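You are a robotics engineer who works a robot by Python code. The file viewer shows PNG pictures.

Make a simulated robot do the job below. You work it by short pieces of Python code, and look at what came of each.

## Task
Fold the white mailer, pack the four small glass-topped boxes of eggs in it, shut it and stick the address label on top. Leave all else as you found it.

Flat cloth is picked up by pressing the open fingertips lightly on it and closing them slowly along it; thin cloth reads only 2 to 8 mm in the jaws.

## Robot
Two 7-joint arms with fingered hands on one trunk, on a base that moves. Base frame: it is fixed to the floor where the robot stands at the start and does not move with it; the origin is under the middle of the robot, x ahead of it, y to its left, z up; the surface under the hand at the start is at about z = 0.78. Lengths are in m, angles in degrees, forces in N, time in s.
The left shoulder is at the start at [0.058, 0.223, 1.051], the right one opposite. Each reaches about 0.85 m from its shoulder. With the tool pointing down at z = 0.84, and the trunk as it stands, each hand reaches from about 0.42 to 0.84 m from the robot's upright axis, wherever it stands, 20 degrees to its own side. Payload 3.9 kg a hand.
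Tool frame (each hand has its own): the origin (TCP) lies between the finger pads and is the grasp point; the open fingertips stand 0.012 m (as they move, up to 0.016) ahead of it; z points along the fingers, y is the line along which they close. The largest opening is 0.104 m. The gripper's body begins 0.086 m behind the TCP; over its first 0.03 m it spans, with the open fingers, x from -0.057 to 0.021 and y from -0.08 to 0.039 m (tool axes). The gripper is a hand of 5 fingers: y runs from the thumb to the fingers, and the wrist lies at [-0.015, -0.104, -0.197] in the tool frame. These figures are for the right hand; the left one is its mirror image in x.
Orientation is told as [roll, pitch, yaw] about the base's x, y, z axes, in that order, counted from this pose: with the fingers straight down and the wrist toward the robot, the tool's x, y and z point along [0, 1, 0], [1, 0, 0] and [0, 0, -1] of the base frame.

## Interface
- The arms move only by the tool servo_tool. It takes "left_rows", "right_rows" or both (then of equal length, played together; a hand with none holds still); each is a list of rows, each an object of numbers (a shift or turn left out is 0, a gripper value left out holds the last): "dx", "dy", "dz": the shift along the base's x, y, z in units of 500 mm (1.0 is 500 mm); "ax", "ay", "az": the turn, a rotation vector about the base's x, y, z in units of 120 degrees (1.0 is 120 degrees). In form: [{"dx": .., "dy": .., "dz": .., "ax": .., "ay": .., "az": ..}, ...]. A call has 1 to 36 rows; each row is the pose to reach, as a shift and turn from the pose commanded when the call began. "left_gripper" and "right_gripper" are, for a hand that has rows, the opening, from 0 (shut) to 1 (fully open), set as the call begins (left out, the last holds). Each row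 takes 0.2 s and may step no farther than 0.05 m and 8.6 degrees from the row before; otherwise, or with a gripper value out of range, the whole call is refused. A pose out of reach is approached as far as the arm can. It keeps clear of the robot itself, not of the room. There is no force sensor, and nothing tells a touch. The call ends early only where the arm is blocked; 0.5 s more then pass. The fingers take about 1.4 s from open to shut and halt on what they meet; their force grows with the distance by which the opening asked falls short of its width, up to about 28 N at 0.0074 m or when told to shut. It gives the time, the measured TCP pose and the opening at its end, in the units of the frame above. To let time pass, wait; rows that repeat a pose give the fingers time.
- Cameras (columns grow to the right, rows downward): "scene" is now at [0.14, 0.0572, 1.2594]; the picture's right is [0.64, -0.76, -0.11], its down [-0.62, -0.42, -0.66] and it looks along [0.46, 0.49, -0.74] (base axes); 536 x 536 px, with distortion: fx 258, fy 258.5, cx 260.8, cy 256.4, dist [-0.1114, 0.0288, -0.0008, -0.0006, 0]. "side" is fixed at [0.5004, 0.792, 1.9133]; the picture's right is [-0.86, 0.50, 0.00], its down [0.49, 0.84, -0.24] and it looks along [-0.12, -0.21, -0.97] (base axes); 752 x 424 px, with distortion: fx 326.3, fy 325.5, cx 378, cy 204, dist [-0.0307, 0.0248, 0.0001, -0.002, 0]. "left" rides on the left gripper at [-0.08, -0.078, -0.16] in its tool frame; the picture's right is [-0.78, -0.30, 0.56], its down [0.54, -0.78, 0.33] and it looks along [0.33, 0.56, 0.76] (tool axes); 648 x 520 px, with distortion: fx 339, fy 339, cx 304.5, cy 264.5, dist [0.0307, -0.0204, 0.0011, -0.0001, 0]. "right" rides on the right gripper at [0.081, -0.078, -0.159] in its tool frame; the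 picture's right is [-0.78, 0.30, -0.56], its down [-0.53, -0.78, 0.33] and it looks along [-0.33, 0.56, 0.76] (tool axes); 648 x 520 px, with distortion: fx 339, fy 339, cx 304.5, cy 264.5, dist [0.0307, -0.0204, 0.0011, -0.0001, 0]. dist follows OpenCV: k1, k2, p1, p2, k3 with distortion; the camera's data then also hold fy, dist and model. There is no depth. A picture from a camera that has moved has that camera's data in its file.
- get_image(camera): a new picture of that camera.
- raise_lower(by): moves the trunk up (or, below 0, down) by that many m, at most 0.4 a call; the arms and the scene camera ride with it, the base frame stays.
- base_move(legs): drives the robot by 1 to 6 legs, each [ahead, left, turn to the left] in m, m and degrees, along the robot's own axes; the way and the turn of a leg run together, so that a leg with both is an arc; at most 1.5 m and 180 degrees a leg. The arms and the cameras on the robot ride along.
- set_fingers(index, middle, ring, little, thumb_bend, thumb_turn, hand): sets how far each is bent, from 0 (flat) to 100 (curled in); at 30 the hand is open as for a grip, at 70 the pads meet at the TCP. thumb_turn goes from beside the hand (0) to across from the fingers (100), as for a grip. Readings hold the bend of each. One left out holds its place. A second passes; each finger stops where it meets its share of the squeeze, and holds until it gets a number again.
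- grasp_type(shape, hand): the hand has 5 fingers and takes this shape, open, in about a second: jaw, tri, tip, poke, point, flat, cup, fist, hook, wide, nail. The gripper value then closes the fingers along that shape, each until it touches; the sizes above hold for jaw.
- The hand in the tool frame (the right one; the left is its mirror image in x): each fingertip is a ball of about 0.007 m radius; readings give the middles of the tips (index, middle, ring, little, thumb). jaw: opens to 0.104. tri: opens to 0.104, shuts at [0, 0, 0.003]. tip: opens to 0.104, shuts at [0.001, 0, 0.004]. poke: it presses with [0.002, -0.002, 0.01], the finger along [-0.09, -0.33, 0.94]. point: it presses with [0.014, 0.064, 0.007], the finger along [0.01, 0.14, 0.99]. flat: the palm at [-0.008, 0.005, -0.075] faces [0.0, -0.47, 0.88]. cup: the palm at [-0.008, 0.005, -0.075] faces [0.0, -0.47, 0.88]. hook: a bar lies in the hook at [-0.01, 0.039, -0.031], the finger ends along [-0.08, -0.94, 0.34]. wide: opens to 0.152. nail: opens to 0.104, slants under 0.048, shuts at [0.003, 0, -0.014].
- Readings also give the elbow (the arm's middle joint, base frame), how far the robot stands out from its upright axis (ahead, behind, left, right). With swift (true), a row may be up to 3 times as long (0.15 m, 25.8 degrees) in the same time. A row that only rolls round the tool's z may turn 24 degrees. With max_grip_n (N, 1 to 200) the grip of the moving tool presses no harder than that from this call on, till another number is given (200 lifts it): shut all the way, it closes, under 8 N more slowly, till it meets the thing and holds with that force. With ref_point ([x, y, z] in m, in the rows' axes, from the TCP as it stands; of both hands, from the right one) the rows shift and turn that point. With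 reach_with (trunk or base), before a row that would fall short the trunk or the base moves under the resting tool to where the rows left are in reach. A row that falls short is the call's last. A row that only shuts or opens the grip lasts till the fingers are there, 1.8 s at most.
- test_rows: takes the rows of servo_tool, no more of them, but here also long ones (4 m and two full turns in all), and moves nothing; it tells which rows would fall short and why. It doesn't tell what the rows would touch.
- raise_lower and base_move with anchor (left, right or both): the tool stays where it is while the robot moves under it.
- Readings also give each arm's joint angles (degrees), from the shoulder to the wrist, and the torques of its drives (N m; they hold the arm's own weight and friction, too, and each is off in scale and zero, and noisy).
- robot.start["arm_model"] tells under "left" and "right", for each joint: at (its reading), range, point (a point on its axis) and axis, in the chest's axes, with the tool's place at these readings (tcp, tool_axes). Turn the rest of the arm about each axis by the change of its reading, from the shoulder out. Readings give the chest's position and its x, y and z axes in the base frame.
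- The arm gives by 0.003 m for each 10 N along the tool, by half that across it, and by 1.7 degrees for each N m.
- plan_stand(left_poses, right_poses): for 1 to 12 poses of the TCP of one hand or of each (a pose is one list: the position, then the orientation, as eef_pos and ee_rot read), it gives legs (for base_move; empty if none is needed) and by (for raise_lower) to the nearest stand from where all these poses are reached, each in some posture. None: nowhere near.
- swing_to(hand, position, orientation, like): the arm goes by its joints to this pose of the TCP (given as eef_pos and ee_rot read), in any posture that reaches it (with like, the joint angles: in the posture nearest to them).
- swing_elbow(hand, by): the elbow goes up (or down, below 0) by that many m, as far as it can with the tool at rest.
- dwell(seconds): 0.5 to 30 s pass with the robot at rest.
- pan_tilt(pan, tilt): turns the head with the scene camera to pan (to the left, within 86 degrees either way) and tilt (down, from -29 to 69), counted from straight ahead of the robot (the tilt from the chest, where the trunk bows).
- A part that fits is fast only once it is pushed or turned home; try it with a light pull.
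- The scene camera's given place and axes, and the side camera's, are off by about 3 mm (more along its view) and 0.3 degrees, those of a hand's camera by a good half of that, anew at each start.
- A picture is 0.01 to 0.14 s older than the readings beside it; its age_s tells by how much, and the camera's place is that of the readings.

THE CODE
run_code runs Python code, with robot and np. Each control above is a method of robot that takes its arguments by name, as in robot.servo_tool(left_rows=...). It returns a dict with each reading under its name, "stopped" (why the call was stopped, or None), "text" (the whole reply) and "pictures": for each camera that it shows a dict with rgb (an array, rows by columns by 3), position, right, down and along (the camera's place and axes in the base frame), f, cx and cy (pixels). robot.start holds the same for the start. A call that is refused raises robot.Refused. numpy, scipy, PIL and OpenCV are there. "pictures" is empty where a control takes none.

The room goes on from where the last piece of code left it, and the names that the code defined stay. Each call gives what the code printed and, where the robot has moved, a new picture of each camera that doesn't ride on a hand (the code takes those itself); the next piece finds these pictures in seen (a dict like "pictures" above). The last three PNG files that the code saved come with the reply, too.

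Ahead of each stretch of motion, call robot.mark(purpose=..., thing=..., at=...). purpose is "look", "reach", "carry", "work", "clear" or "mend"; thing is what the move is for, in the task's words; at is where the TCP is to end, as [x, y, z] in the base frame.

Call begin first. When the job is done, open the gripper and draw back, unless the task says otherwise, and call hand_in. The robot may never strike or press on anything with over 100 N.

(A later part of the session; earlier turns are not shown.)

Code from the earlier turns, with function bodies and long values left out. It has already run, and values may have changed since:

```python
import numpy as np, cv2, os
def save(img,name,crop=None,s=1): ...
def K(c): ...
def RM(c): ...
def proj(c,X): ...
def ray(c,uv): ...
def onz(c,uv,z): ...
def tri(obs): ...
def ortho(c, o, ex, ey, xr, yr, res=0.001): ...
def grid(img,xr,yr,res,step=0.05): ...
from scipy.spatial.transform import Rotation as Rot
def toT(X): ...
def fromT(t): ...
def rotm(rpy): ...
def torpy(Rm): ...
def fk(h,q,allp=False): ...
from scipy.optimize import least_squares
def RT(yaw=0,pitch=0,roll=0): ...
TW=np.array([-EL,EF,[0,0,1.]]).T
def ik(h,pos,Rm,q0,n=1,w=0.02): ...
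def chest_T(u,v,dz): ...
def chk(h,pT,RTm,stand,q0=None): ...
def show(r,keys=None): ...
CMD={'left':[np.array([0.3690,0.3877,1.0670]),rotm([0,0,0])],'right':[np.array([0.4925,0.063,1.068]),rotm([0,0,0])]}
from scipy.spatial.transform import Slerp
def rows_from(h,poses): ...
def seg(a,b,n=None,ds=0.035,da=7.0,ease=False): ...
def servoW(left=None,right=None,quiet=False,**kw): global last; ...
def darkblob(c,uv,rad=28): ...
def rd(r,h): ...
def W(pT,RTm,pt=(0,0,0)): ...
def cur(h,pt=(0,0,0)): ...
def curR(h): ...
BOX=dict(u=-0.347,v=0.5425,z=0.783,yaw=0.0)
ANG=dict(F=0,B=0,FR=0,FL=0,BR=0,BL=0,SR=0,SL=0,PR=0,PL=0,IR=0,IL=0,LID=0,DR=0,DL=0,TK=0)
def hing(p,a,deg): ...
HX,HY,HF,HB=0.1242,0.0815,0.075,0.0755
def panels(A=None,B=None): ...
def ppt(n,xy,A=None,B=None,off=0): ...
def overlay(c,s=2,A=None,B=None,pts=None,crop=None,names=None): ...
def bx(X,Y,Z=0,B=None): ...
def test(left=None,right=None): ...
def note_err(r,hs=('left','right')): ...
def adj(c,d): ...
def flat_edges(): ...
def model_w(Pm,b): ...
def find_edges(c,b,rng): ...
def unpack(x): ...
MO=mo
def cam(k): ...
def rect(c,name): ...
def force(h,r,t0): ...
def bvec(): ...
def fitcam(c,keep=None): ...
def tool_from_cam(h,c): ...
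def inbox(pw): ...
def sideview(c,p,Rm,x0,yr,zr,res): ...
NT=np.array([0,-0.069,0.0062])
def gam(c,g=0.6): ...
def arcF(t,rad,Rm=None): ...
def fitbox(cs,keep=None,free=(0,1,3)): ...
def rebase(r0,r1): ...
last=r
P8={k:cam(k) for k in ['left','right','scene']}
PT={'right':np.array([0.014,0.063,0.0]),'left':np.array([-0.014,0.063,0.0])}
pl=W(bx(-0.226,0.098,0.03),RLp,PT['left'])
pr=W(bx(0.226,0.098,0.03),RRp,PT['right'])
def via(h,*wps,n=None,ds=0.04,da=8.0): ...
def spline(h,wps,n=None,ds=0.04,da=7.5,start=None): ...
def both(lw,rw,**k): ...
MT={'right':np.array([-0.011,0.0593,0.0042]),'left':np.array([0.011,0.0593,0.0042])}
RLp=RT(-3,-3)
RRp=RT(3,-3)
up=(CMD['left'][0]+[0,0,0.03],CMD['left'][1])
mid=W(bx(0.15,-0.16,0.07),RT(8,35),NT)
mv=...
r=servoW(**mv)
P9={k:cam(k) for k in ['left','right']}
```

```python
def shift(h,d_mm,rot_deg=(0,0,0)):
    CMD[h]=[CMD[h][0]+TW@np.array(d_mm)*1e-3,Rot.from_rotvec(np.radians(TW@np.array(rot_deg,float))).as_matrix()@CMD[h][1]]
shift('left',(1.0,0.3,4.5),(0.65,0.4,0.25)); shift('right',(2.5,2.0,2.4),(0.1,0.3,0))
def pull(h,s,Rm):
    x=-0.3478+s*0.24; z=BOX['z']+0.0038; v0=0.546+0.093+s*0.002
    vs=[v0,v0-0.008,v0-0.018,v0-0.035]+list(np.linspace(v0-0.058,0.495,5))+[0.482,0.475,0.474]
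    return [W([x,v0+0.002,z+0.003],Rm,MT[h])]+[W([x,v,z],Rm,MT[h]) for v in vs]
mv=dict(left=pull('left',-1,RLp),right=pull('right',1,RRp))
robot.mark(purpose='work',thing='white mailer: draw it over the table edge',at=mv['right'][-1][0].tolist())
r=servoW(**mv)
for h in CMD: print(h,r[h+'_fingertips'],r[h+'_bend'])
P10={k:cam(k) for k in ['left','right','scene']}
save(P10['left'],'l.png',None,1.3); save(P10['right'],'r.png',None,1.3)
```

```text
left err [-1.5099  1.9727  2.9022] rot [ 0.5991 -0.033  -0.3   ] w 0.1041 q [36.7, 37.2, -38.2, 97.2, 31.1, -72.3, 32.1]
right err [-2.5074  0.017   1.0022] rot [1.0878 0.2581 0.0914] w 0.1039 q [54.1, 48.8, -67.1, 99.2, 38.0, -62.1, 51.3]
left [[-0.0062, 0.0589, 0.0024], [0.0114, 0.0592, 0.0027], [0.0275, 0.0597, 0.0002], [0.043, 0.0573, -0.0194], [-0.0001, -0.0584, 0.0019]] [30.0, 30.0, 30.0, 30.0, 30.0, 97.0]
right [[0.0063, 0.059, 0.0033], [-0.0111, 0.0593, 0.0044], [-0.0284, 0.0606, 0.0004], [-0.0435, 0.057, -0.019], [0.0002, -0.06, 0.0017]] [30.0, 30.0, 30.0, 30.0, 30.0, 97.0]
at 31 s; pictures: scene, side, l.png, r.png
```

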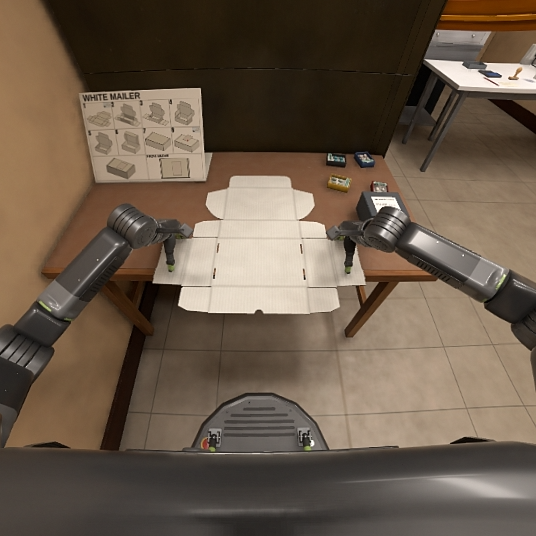

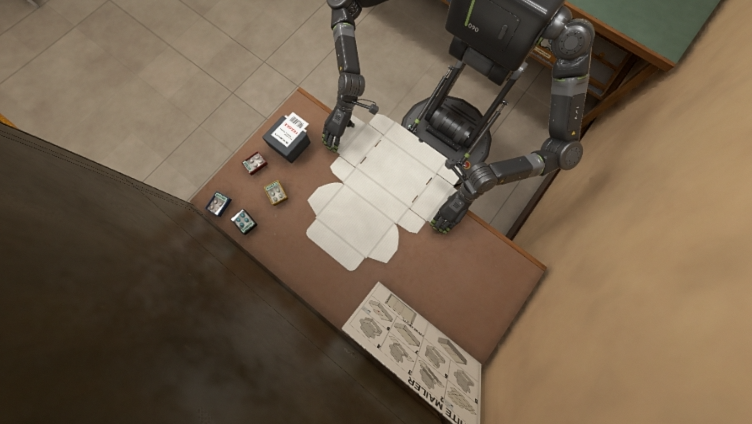

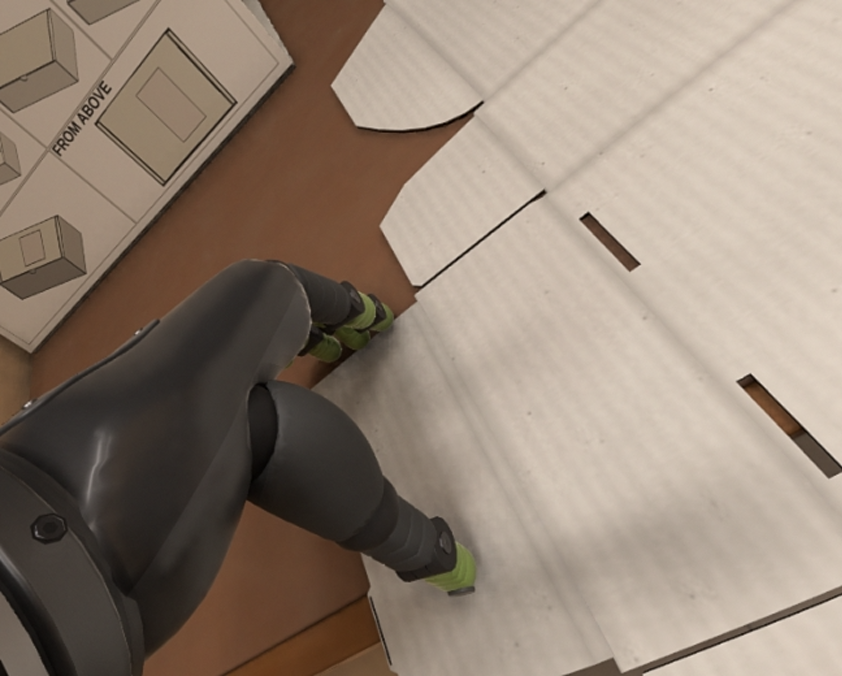

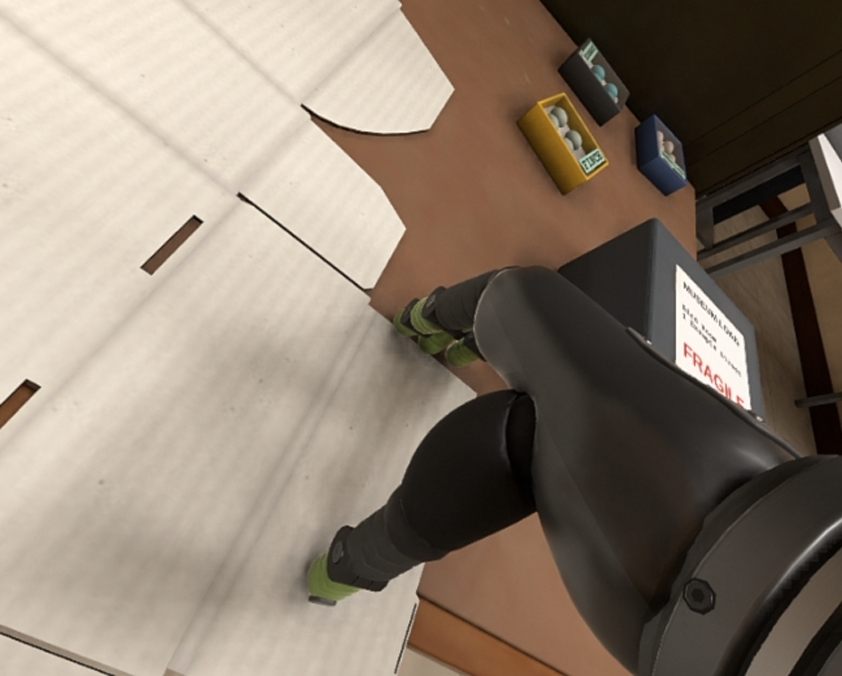

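```python
BOX.update(u=-0.348,v=0.392,yaw=0)
BOX.update(fitbox([P10['scene'],adj(seen['side'],MO['side'])]))
for k in P10: print(k,fitbox([P10[k]],lambda p:p[:,1]>-0.08))
BOX.update(fitbox([P10['left'],P10['right'],P10['scene']],lambda p:p[:,1]>-0.08)); print(BOX)
def chain(pts,step=0.006):
    out=[]
    for a,b in zip(pts[:-1],pts[1:]):
        a=np.array(a);b=np.array(b);n=max(2,int(np.linalg.norm(a[:3]-b[:3])/step)+1); out+=list(np.linspace(a,b,n))
    return np.array(out)
def body():
    D={}
    D['palm']=np.vstack([chain([(x,0.024,-0.083,0.012),(x,0.0,-0.09,0.017),(x*0.8-0.003,-0.04,-0.115,0.02)],0.01) for x in (0.008,-0.01,-0.028,-0.045)])
    D['wrist']=chain([(-0.015,-0.05,-0.125,0.03),(-0.015,-0.075,-0.158,0.037),(-0.015,-0.104,-0.197,0.056)],0.015)
    D['cam']=chain([(0.088,-0.089,-0.174,0.03),(0.06,-0.085,-0.17,0.012),(0.0,-0.075,-0.16,0.012)],0.012)
    return D
HAND={'jaw':dict(body(),
 thumb=chain([(0,-0.0595,0.002,0.008),(0,-0.053,-0.018,0.011),(0,-0.042,-0.05,0.012),(0,-0.035,-0.075,0.016),(0,-0.028,-0.097,0.014)]),
 index=chain([(0.006,0.059,0.003,0.007),(0.006,0.054,-0.011,0.0075),(0.007,0.045,-0.035,0.0085),(0.008,0.03,-0.078,0.0095)]),
 middle=chain([(-0.011,0.059,0.004,0.007),(-0.011,0.066,-0.012,0.0075),(-0.011,0.065,-0.04,0.0085),(-0.011,0.036,-0.076,0.0095)]),
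 ring=chain([(-0.028,0.06,0,0.007),(-0.028,0.064,-0.015,0.0075),(-0.028,0.061,-0.042,0.0085),(-0.029,0.032,-0.078,0.0095)]),
 little=chain([(-0.043,0.057,-0.019,0.007),(-0.045,0.05,-0.05,0.008),(-0.047,0.022,-0.083,0.0095)]))}
SHAPE={'left':'jaw','right':'jaw'}
def spheres(h,pose,shape=None):
    out={}
    for n,S in HAND[shape or SHAPE[h]].items():
        S=S.copy()
        if h=='left': S[:,0]*=-1
        out[n]=np.c_[(S[:,:3]@pose[1].T+pose[0])@TW,S[:,3]]
    return out
def dpoly(Pl,poly):
    "distance of points (panel frame) to a flat polygon"
    a=poly[:,:2]; b=np.roll(a,-1,0); p=Pl[:,None,:2]
    t=np.clip(((p-a)*(b-a)).sum(-1)/((b-a)**2).sum(-1),0,1); d=np.linalg.norm(p-(a+t[...,None]*(b-a)),axis=-1).min(1)
    ins=(((a[:,1]>p[...,1])!=(b[:,1]>p[...,1]))&(p[...,0]<(b[:,0]-a[:,0])*(p[...,1]-a[:,1])/(b[:,1]-a[:,1]+1e-12)+a[:,0])).sum(1)%2==1
    return np.hypot(np.where(ins,0,d),Pl[:,2]+0.001)-0.001
OBST={'table':([-0.977,0.355,0.72],[0.162,0.95,0.7792]),'printer':([-0.032,0.505,0.78],[0.10,0.612,0.862]),'label':([0.0,0.46,0.85],[0.085,0.6,0.87]),'back':([-1,0.95,0],[0.2,1.0,2]),'sheet':([-0.97,0.75,0.78],[-0.547,0.95,0.93]),'sheet2':([-0.97,0.83,0.78],[-0.547,0.95,1.06])}
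def clear(h,pose,A=None,B=None,thr=0.008,shape=None,other=None,skip=()):
    out={}; pn=panels(A,B); sp=spheres(h,pose,shape)
    for n,S in sp.items():
        for m,(T,poly) in pn.items():
            if m.startswith('slot') or m in skip: continue
            d=(dpoly((S[:,:3]-T[:3,3])@T[:3,:3],poly)-S[:,3]).min()
            if d<thr: out[n+'-'+m]=round(d*1000)
        for m,(lo,hi) in OBST.items():
            d=(np.linalg.norm(np.maximum(0,np.maximum(np.array(lo)-S[:,:3],S[:,:3]-np.array(hi))),axis=1)-S[:,3]).min()
            if d<thr and m not in skip: out[n+'-'+m]=round(d*1000)
        if other is not None:
            for m,S2 in spheres('left' if h=='right' else 'right',other).items():
                d=(np.linalg.norm(S[:,None,:3]-S2[None,:,:3],axis=-1)-S[:,None,3]-S2[None,:,3]).min()
                if d<0.02: out[n+'-other '+m]=round(d*1000)
    return out
def clearmv(mv,A=None,thr=0.008,skip=()):
    n=max(len(v) for v in mv.values())
    for i in range(n):
        ps={h:(mv[h][min(i,len(mv[h])-1)] if h in mv else CMD[h]) for h in CMD}
        a=A[i] if isinstance(A,list) else A
        for h in CMD:
            if h not in mv and not isinstance(A,list): continue
            c=clear(h,ps[h],a,thr=thr,other=ps['left' if h=='right' else 'right'],skip=skip)
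            if c: print(i,h,c)
TB_=np.array([0,-0.0595,0.002])
def lift(h,dz,d=(0,0)): return (CMD[h][0]+TW@np.array([d[0],d[1],dz]),CMD[h][1])
mvA=both([lift('left',0.025,(0,0.004)),W(bx(-0.06,0.0,0.04),RT(-80)),W(bx(-0.04,0.002,0.0085),RT(-90))],
         [lift('right',0.025,(0,0.004)),W(bx(0.12,-0.175,0.035),RT(8,45),TB_),W(bx(0.08,-0.18,-0.005),RT(10,58),TB_),W(bx(0.07,-0.148,-0.025),RT(10,62),TB_)])
test(**mvA); clearmv(mvA,thr=0.004)
save(overlay(P10['scene'],5,crop=(140,160,380,330)),'s.png')
```

```text
left {'u': np.float64(-0.3502048154165942), 'v': np.float64(0.3944077904014587), 'z': np.float64(0.7814), 'yaw': np.float64(-0.006913772554056127)}
right {'u': np.float64(-0.34934975810295615), 'v': np.float64(0.39139513601891734), 'z': np.float64(0.7814), 'yaw': np.float64(0.12289571618313136)}
scene {'u': np.float64(-0.35049264122542084), 'v': np.float64(0.39681432836611813), 'z': np.float64(0.7814), 'yaw': np.float64(0.09705639923210282)}
{'u': np.float64(-0.35019186745587066), 'v': np.float64(0.3939598992726819), 'z': np.float64(0.7814), 'yaw': np.float64(-0.11726707974251212)}
every row is in reach
left fingertips at the last pose, as now bent (base frame): [[0.241, 0.452, 0.787], [0.257, 0.458, 0.786], [0.273, 0.463, 0.79], [0.286, 0.472, 0.809], [0.203, 0.564, 0.787]]
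right fingertips at the last pose, as now bent (base frame): [[0.168, 0.387, 0.858], [0.178, 0.373, 0.858], [0.184, 0.357, 0.861], [0.176, 0.335, 0.867], [0.123, 0.352, 0.754]]
12 left {'thumb-base': -2, 'thumb-table': 1, 'index-base': -2, 'index-table': 1, 'middle-base': -3, 'middle-table': 0, 'ring-base': 1, 'ring-table': 4}
12 right {'thumb-F': -1}
at 31 s; pictures: scene, side, s.png
```

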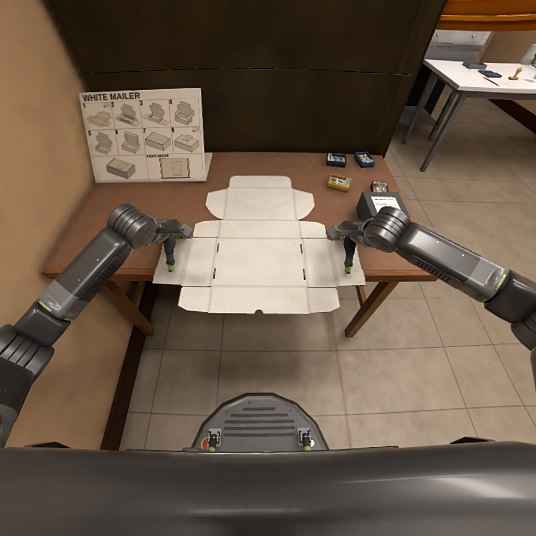

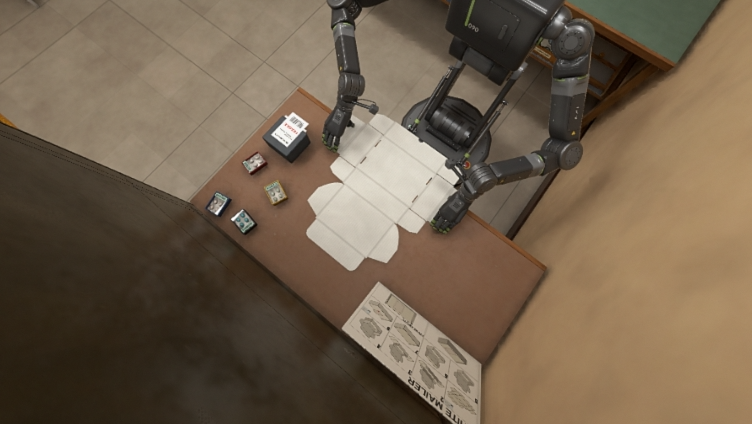

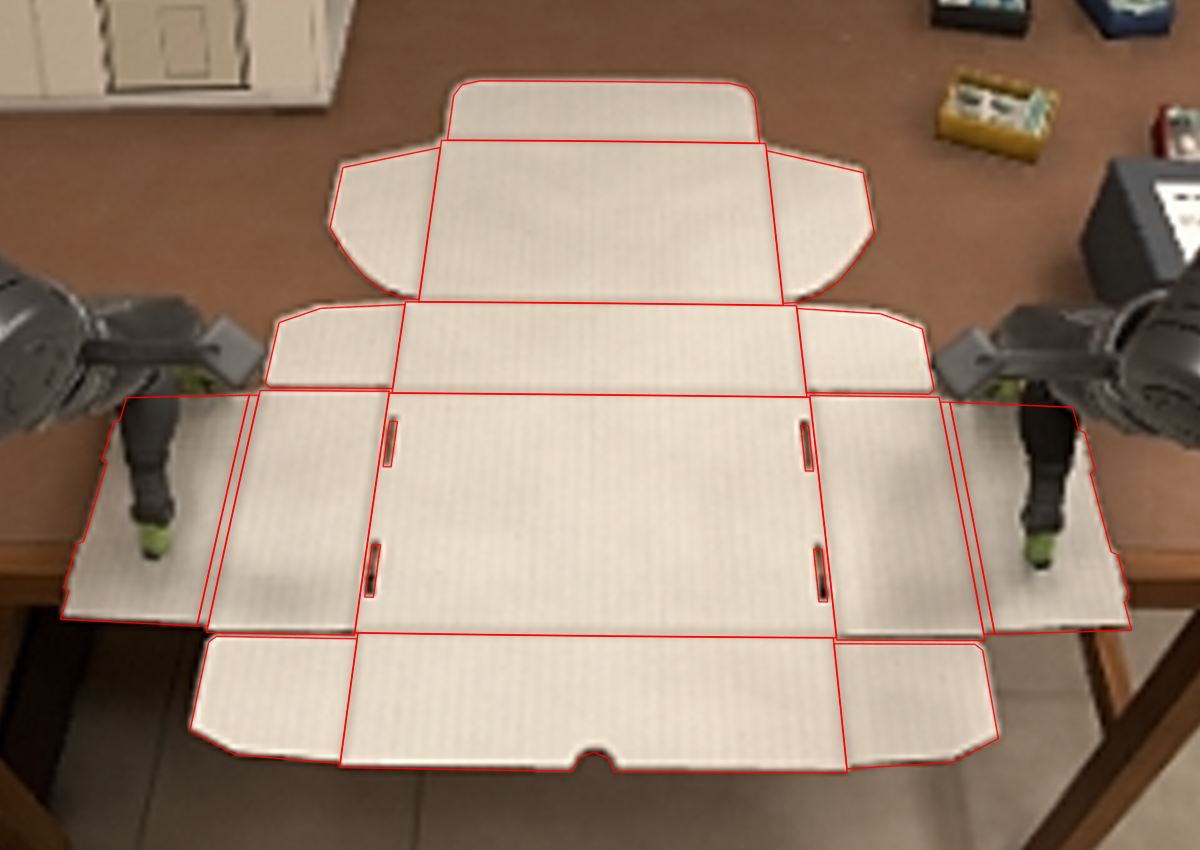

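```python
BOX.update(u=-0.350,v=0.3938,yaw=0.05)
z0=[dict(dx=0.0)]
t=robot.test_rows(left_rows=z0,right_rows=z0); print({k:v for k,v in t.items() if k!='pictures'})
for h in CMD: print(h,CMD[h][0]+np.array(last[h+'_fingertips'])@CMD[h][1].T)
def pF(th,rad=0.06,X=0.07,off=0.0095):
    t=np.radians(th); return bx(X,-HY-rad*np.cos(t)-off*np.sin(t),rad*np.sin(t)-off*np.cos(t))
mvA=both([lift('left',0.025,(0,0.004)),W(bx(-0.06,0.0,0.04),RT(-80)),W(bx(-0.04,0.002,0.0085),RT(-90))],
         [lift('right',0.025,(0,0.004)),W(bx(0.12,-0.175,0.035),RT(8,45),TB_),W(bx(0.08,-0.18,-0.005),RT(10,58),TB_),W(bx(0.07,-0.152,-0.027),RT(10,62),TB_)])
robot.mark(purpose='reach',thing='white mailer: front wall',at=mvA['right'][-1][0].tolist())
r=servoW(**mvA)
ths=[-10,5,20,35,50,65,80,95,107,115]
path=[W(pF(t),RT(10,62-17*max(0,t)/115),TB_) for t in ths]
clearmv(dict(right=path),A=[dict(ANG,F=max(0,t)) for t in ths],thr=-0.004)
robot.mark(purpose='work',thing='white mailer: front wall',at=path[-1][0].tolist())
r=servoW(right=path)
P11={k:cam(k) for k in ['left','right','scene']}
ANG['F']=115
save(overlay(P11['left'],1.6),'l.png'); save(overlay(P11['right'],1.6),'r.png')
```

```text
{'stopped': None, 'text': 'every row is in reach\nleft fingertips at the last pose, as now bent (base frame): [[0.23, 0.705, 0.786], [0.224, 0.721, 0.785], [0.22, 0.738, 0.789], [0.213, 0.751, 0.808], [0.116, 0.673, 0.793]]\nright fingertips at the last pose, as now bent (base frame): [[0.391, 0.291, 0.784], [0.398, 0.276, 0.783], [0.407, 0.261, 0.787], [0.411, 0.247, 0.806], [0.286, 0.236, 0.791]]', 'every row is in reach': '', 'left fingertips at the last pose, as now bent (base frame)': [[0.23, 0.705, 0.786], [0.224, 0.721, 0.785], [0.22, 0.738, 0.789], [0.213, 0.751, 0.808], [0.116, 0.673, 0.793]], 'right fingertips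 at the last pose, as now bent (base frame)': [[0.391, 0.291, 0.784], [0.398, 0.276, 0.783], [0.407, 0.261, 0.787], [0.411, 0.247, 0.806], [0.286, 0.236, 0.791]]}
left [[0.2295 0.7046 0.787 ]
 [0.2242 0.7214 0.7867]
 [0.2196 0.7368 0.7892]
 [0.2134 0.7511 0.8089]
 [0.1166 0.673  0.7937]]
right [[0.3936 0.2903 0.7861]
 [0.4011 0.2746 0.785 ]
 [0.4096 0.2595 0.7889]
 [0.4136 0.2447 0.8085]
 [0.2882 0.2354 0.7939]]
left err [0.3485 2.224  3.7   ] rot [ 0.4974 -1.0013 -0.2956] w 0.1029 q [53.6, 18.6, -51.3, 70.4, 78.5, -74.2, -57.7]
right err [-1.494  -1.4933 -3.2743] rot [ 0.1663 -0.3506  0.1933] w 0.1037 q [18.2, 35.6, -82.7, 109.9, -83.9, -72.5, 106.4]
0 right {'thumb-F': -10}
1 right {'thumb-F': -10}
2 right {'thumb-F': -9}
3 right {'thumb-F': -6}
right err [-1.1462 -3.2816 -1.2804] rot [-0.1586 -0.245   0.4882] w 0.0985 q [34.5, 35.6, -69.3, 121.4, -35.5, -65.6, 78.1]
at 38 s; pictures: scene, side, l.png, r.png
```

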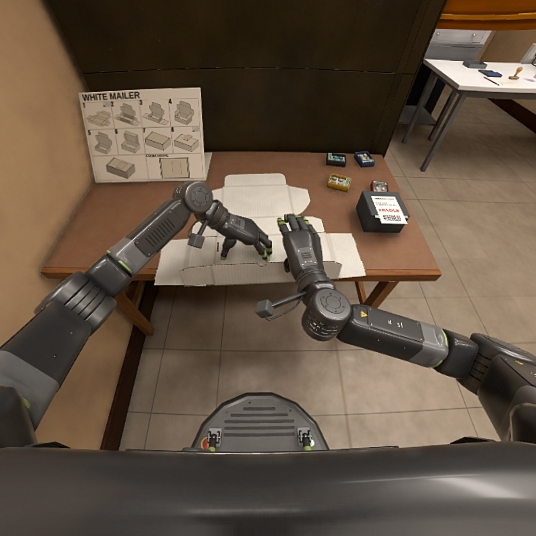

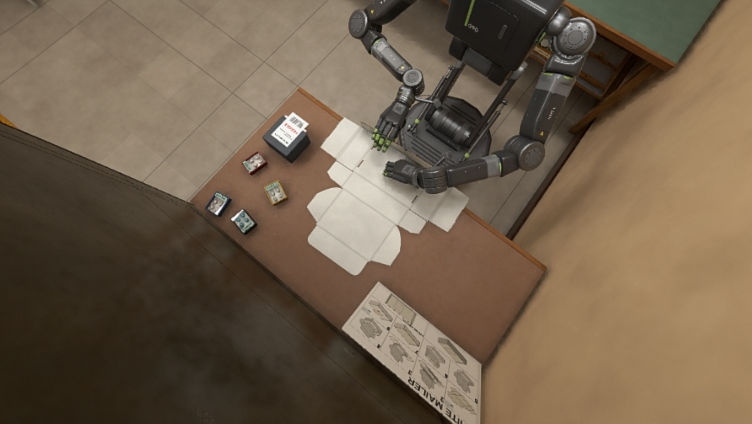

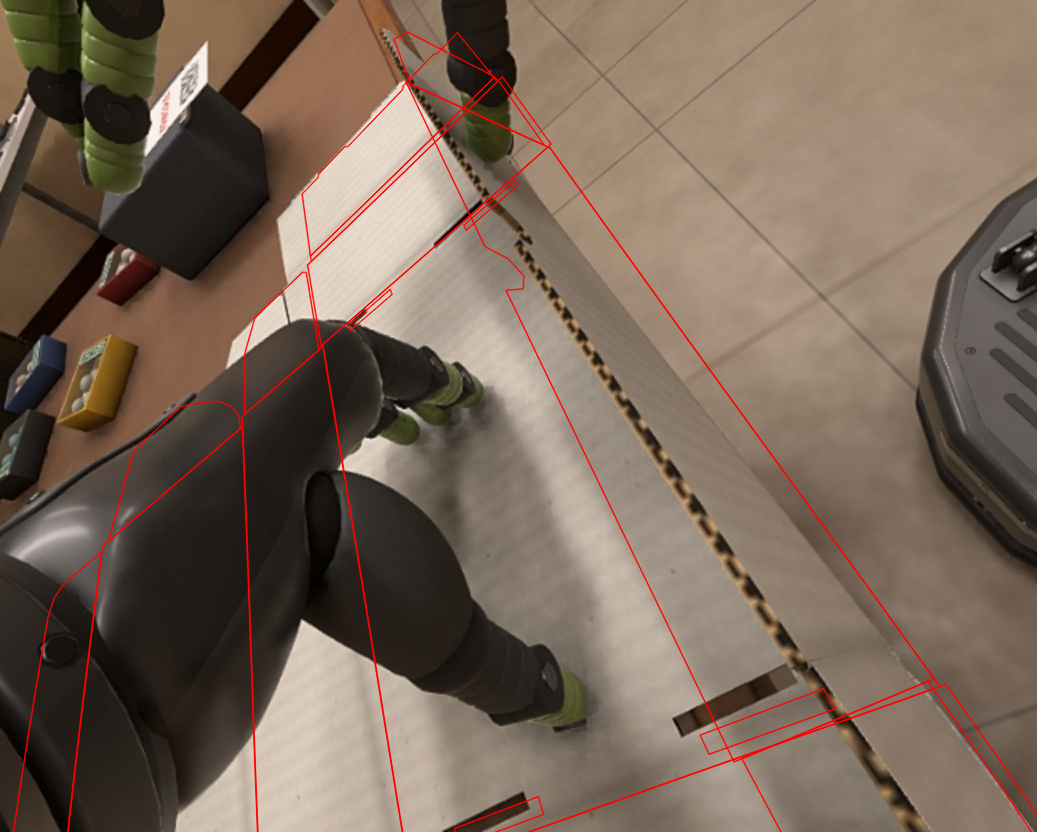

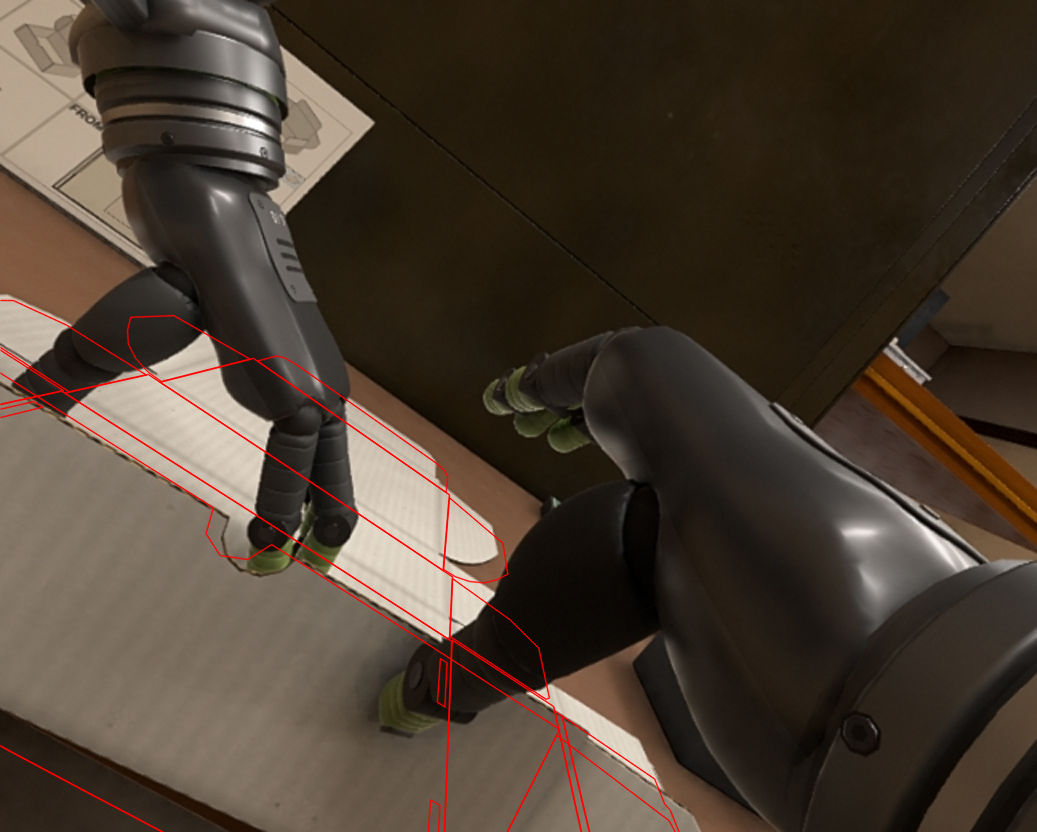

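```python
def fitpts(obs,free,apply=True,prior=None):
    "obs: (cam,pixel,panel,xy) or (cam,pixel,panel,xy0,xy1) for a point on a line; free: names in BOX or ANG"
    def mk(x):
        A=dict(ANG);B=dict(BOX)
        for n,v in zip(free,x):
            if n in A: A[n]+=v
            elif n in('u','v','z'): B[n]+=v*1e-3
            else: B[n]=B.get(n,0)+v
        return A,B
    def f(x):
        A,B=mk(x); pn=panels(A,B); res=[]
        for o in obs:
            c,uv,n=o[:3]; T=pn[n][0]
            g=lambda xy:T[:3,:3]@np.array([xy[0],xy[1],xy[2] if len(xy)>2 else -0.001])+T[:3,3]
            if len(o)==4: res+=list(proj(c,TW@g(o[3]))-uv)
            else:
                a=TW@g(o[3])-c['position'];b=TW@g(o[4])-c['position']; nn=np.cross(a,b);nn/=np.linalg.norm(nn)
                res.append(c['f']*(ray(c,uv)[0]@nn))
        return np.r_[res,x/(np.array(prior) if prior is not None else 60)]
    s=least_squares(f,np.zeros(len(free))); A,B=mk(s.x)
    print({n:round(float(A[n] if n in A else B[n]),4) for n in free},'res',np.round(s.fun[:-len(free)],1))
    if apply: ANG.update(A);BOX.update(B)
    return A,B
def px(x,y,s=1.6,o=(0,0)): return np.array([(x+0.5)/s-0.5+o[0],(y+0.5)/s-0.5+o[1]])
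l=P11['left'];rr=P11['right']
obs=[(l,px(735,700),'base',(-0.1193,-0.0432,0)),(l,px(280,219),'IR',(0.2815,0.0765,0)),(l,px(287,292),'SR',(0.2017,0.0835,0)),(l,px(437,244),'base',(0.1193,-0.0266,0)),(l,px(526,800),'base',(-0.1193,0.0266,0)),
(l,px(803,668),'F',(-0.1225,-HY-HF)),(l,px(520,246),'F',(-0.011,-HY-HF)),(l,px(640,430),'F',(-0.1,-HY-HF),(0.1,-HY-HF)),(rr,px(227,514),'F',(-0.011,-HY-HF)),(rr,px(400,610),'F',(-0.1,-HY-HF),(0.1,-HY-HF)),(rr,px(100,762),'F',(-0.1,-HY,-0.002),(0.1,-HY,-0.002))]
fitpts(obs,['u','v','yaw','F'])
print('side',fitbox([adj(seen['side'],MO['side'])],lambda p:p[:,1]>-0.08))
show(last); print(last['right_fingertips'][4],last['right_bend'],last['left_fingertips'],last['left_bend'])
save(overlay(P11['left'],1.6),'l.png'); save(overlay(P11['scene'],5,crop=(140,160,380,330)),'s.png')
```

```text
{'u': -0.3469, 'v': 0.4046, 'yaw': 3.4157, 'F': 99.8173} res [ 1.3  1.8 -1.1  0.1 -1.4 -2.4 -0.2  0.4  1.5  1.3 -0.9  1.1 -3.4 -4.  -0.5  1.   1.  -3.4  1. ]
side {'u': np.float64(-0.3468986601441883), 'v': np.float64(0.4054533770208093), 'z': np.float64(0.7814), 'yaw': np.float64(3.5415095312598304)}
t 36.7 stopped None
  left T [-0.3874  0.3982  0.7936] rot [0.5, -1.1, -68.3] w 0.0973 q [53.7, 18.7, -51.2, 70.6, 78.4, -74.1, -57.3] tau [11.06, 0.31, 2.19, 3.41, 0.08, -0.77, 0.01]
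  right T [-0.2882  0.3659  0.882 ] rot [-0.3, -44.8, 32.3] w 0.0985 q [34.5, 35.6, -69.3, 121.4, -35.5, -65.6, 78.1] tau [18.59, 1.12, 9.14, 3.65, -1.44, 0.5, 0.1]
[-0.0009, -0.0575, 0.0018] [30.0, 30.0, 30.0, 30.0, 34.0, 97.0] [[-0.0062, 0.0589, 0.0024], [0.0101, 0.0615, 0.0025], [0.0275, 0.0597, 0.0002], [0.043, 0.0573, -0.0194], [-0.0013, -0.0593, 0.0011]] [30.0, 29.0, 30.0, 30.0, 35.0, 97.0]
at 38 s; pictures: l.png, s.png
```

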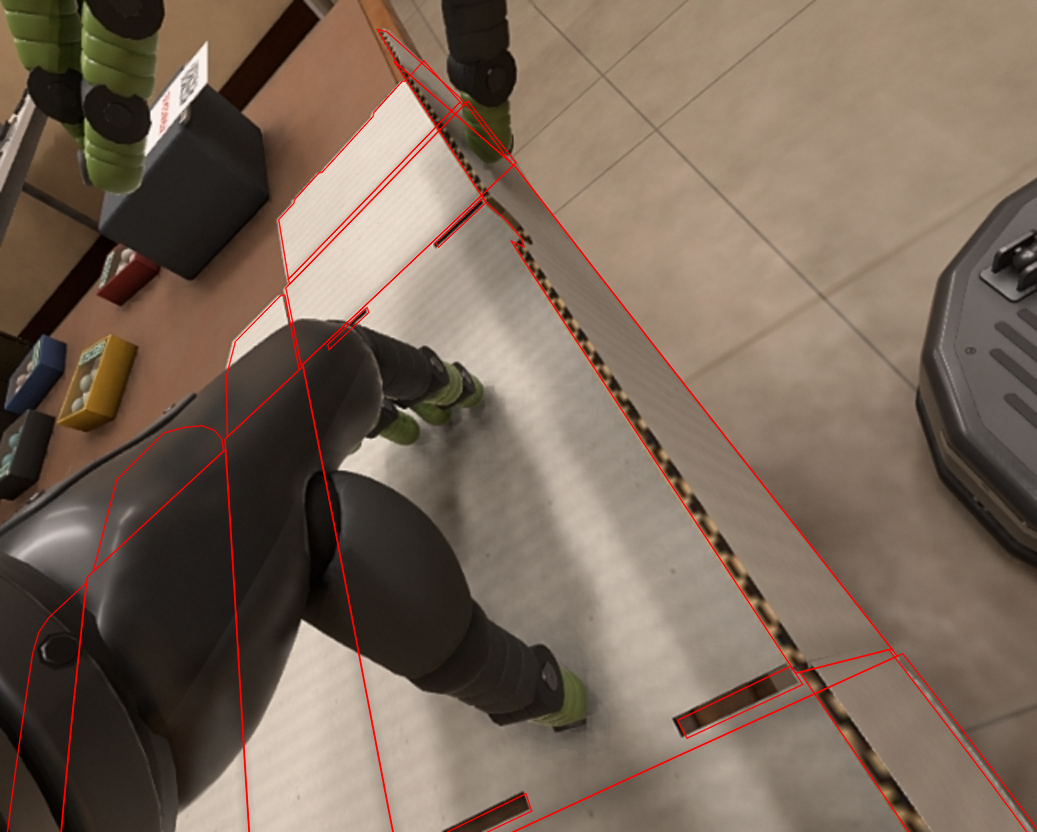

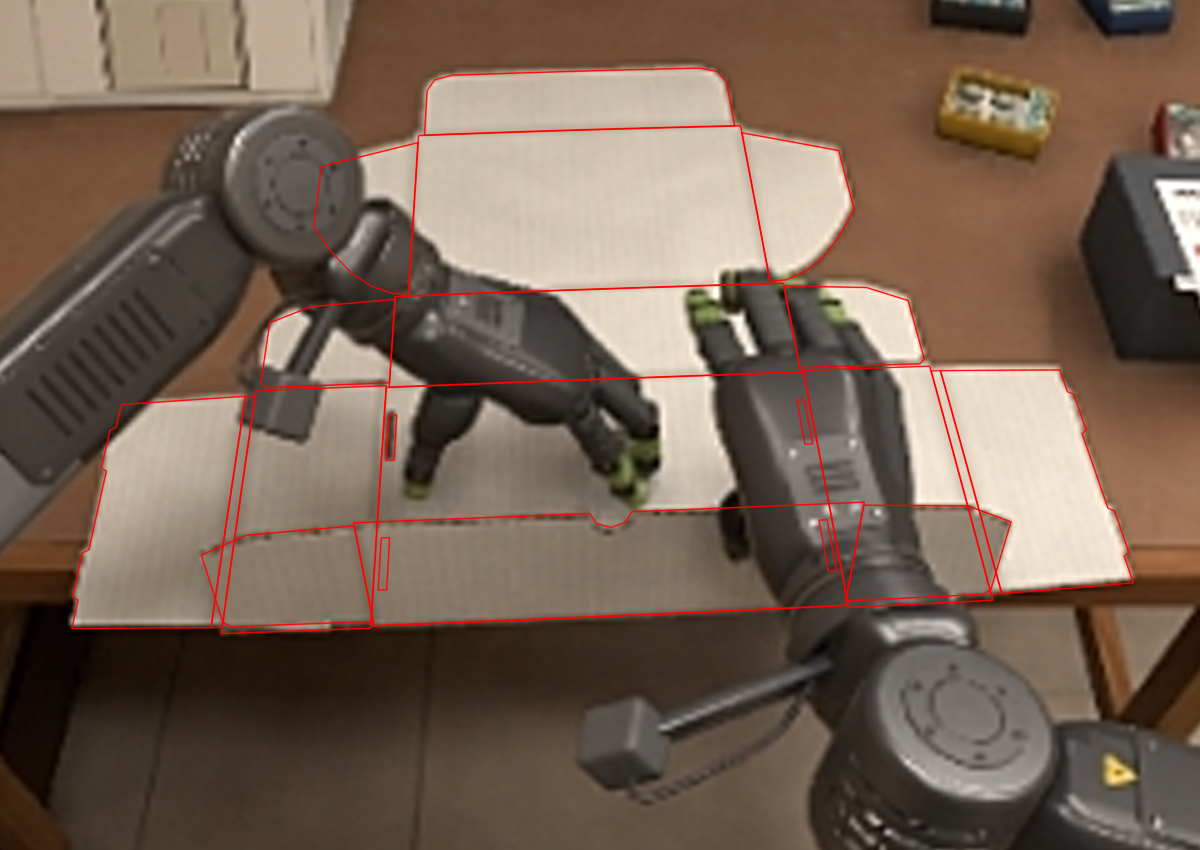

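```python
path=[W(pF(t),RT(10,46),TB_) for t in (88,75,62)]
robot.mark(purpose='work',thing='white mailer: front wall',at=path[-1][0].tolist())
r=servoW(right=path); show(r); print(r['right_fingertips'][4],r['right_bend'],r['left_fingertips'],r['left_bend'])
P12={k:cam(k) for k in ['left','right','scene']}
ANG['F']=70
save(overlay(P12['left'],1.6),'l.png'); save(overlay(P12['right'],1.6),'r.png')
```

```text
right err [-1.0742 -2.2411 -3.0069] rot [-0.0494 -0.2914  0.0125] w 0.0954 q [29.0, 38.4, -71.5, 125.7, -43.3, -67.9, 80.8]
t 39.8 stopped None
  left T [-0.3881  0.397   0.7931] rot [0.4, -1.2, -68.5] w 0.0981 q [53.6, 18.5, -51.2, 70.4, 78.6, -74.0, -57.6] tau [10.39, 2.52, 2.41, 2.79, -0.35, -0.79, -0.08]
  right T [-0.278   0.328   0.8711] rot [-0.4, -45.9, 31.9] w 0.0954 q [29.0, 38.4, -71.5, 125.7, -43.3, -67.9, 80.8] tau [13.98, 1.9, 6.64, 3.78, -1.02, 0.19, -0.04]
[-0.0006, -0.0563, 0.0017] [30.0, 30.0, 30.0, 30.0, 38.0, 97.0] [[-0.0062, 0.0589, 0.0024], [0.0109, 0.0592, 0.0039], [0.0275, 0.0597, 0.0002], [0.043, 0.0573, -0.0194], [-0.0004, -0.06, 0.0011]] [30.0, 30.0, 30.0, 30.0, 35.0, 97.0]
at 41 s; pictures: scene, side, l.png, r.png
```

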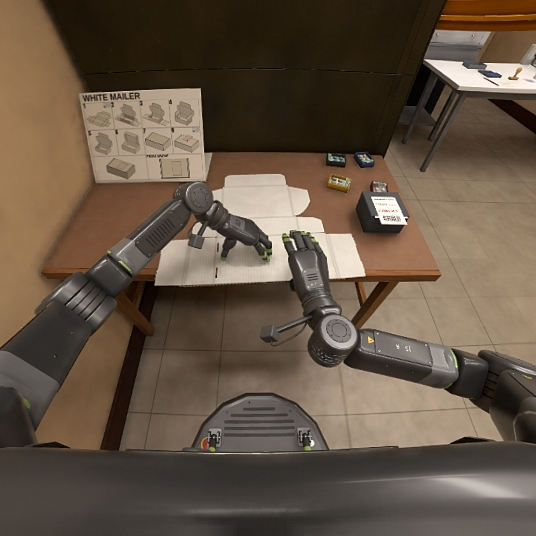

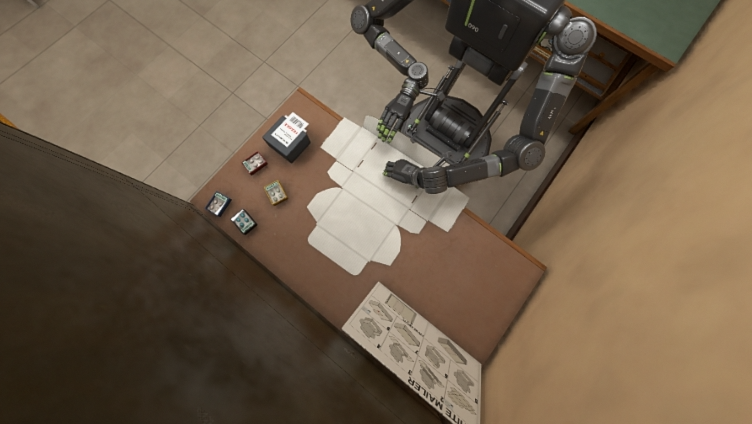

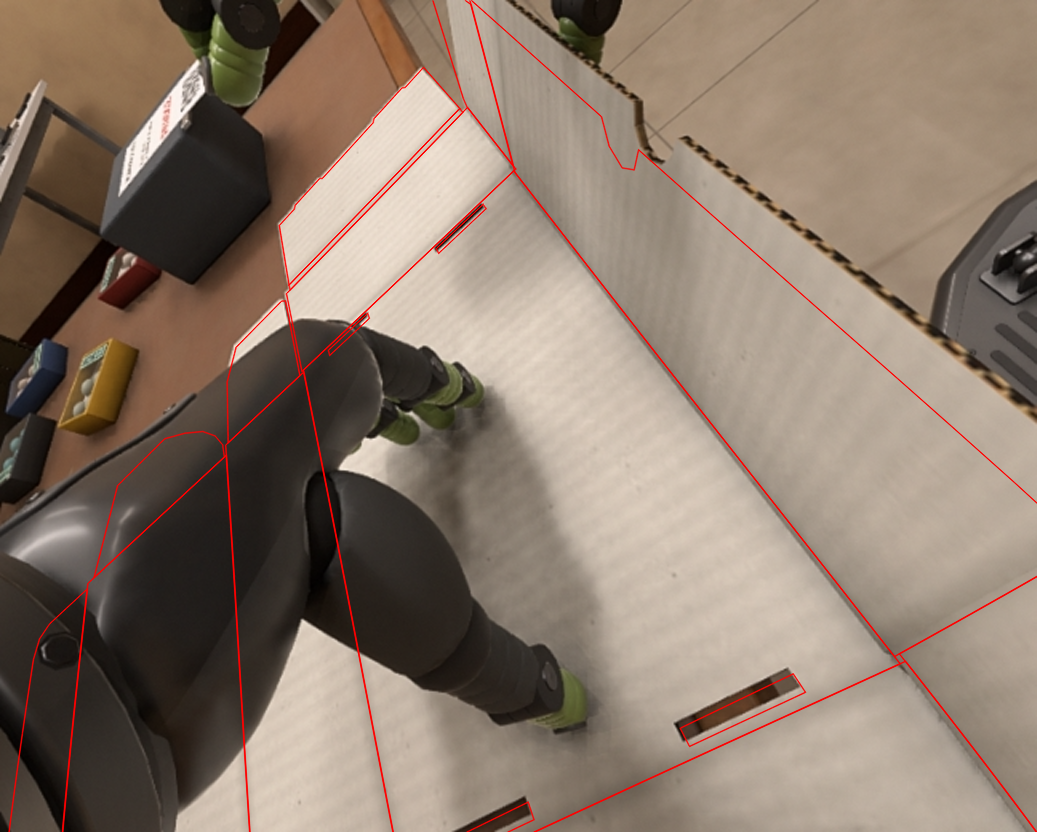

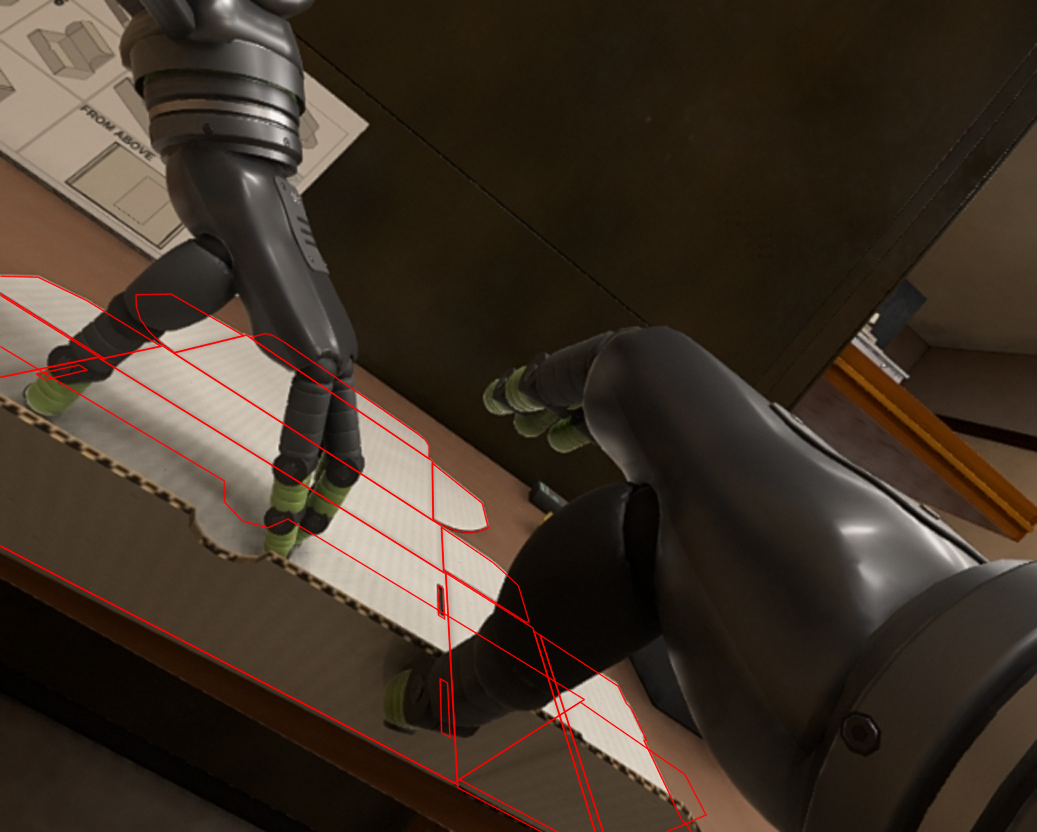

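```python
l=P12['left'];rr=P12['right']
obs=[(l,px(737,705),'base',(-0.1193,-0.0432,0)),(l,px(280,226),'IR',(0.2815,0.0765,0)),(l,px(422,68),'IR',(0.2815,-0.0765,0)),(l,px(460,228),'base',(0.1193,-0.0432,0)),(l,px(528,805),'base',(-0.1193,0.0266,0)),
(l,px(684,140),'F',(-0.011,-HY-HF)),(l,px(639,100),'F',(0.011,-HY-HF)),(l,px(900,305),'F',(-0.1,-HY-HF),(0.1,-HY-HF)),(rr,px(192,508),'F',(-0.011,-HY-HF)),(rr,px(400,632),'F',(-0.1,-HY-HF),(0.1,-HY-HF))]
fitpts(obs,['u','v','yaw','F'])
print(inbox(TW@cur('right',TB_)), clear('right',CMD['right']))
tauA=np.array(last['right_joint torques'])
path=[W(pF(t,rad=0.064,off=0.012),RT(10,50),TB_) for t in (40,25,12)]
robot.mark(purpose='work',thing='white mailer: front wall',at=path[-1][0].tolist())
r=servoW(right=path); show(r); print(r['right_fingertips'][4],r['right_bend'],r['left_fingertips'],r['left_bend'])
P13={k:cam(k) for k in ['left','right','scene']}
ANG['F']=45
save(overlay(P13['left'],1.6),'l.png'); save(overlay(P13['right'],1.6),'r.png')
```

```text
{'u': -0.3462, 'v': 0.4053, 'yaw': 3.2447, 'F': 61.1812} res [-1.4  3.2 -0.7 -1.1  0.7 -1.  -0.4  0.3 -0.6  2.3 -0.2 -4.   0.3 -0.8 -0.8  2.1  0.6  1.6]
[ 0.0696 -0.1185  0.0485] {'thumb-F': -3}
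right err [-0.5294 -1.9673 -2.4338] rot [ 0.0686 -0.3795  0.0404] w 0.1036 q [21.8, 38.9, -75.5, 120.4, -60.4, -66.4, 91.6]
t 42.5 stopped None
  left T [-0.3883  0.3965  0.7932] rot [0.6, -1.2, -68.7] w 0.0982 q [53.6, 18.5, -51.2, 70.4, 78.6, -74.0, -57.7] tau [10.6, 2.45, 2.4, 2.52, -0.47, -0.61, -0.08]
  right T [-0.2749  0.2971  0.8274] rot [-0.6, -50.0, 32.1] w 0.1036 q [21.8, 38.9, -75.5, 120.4, -60.4, -66.4, 91.6] tau [10.03, 2.13, 5.6, 4.15, -1.01, 0.13, 0.05]
[0.0, -0.0602, 0.002] [30.0, 30.0, 30.0, 30.0, 30.0, 97.0] [[-0.0062, 0.0589, 0.0024], [0.0109, 0.0592, 0.0039], [0.0275, 0.0597, 0.0002], [0.043, 0.0573, -0.0194], [-0.0004, -0.06, 0.0011]] [30.0, 30.0, 30.0, 30.0, 34.0, 97.0]
at 42 s; pictures: scene, side, l.png, r.png
```

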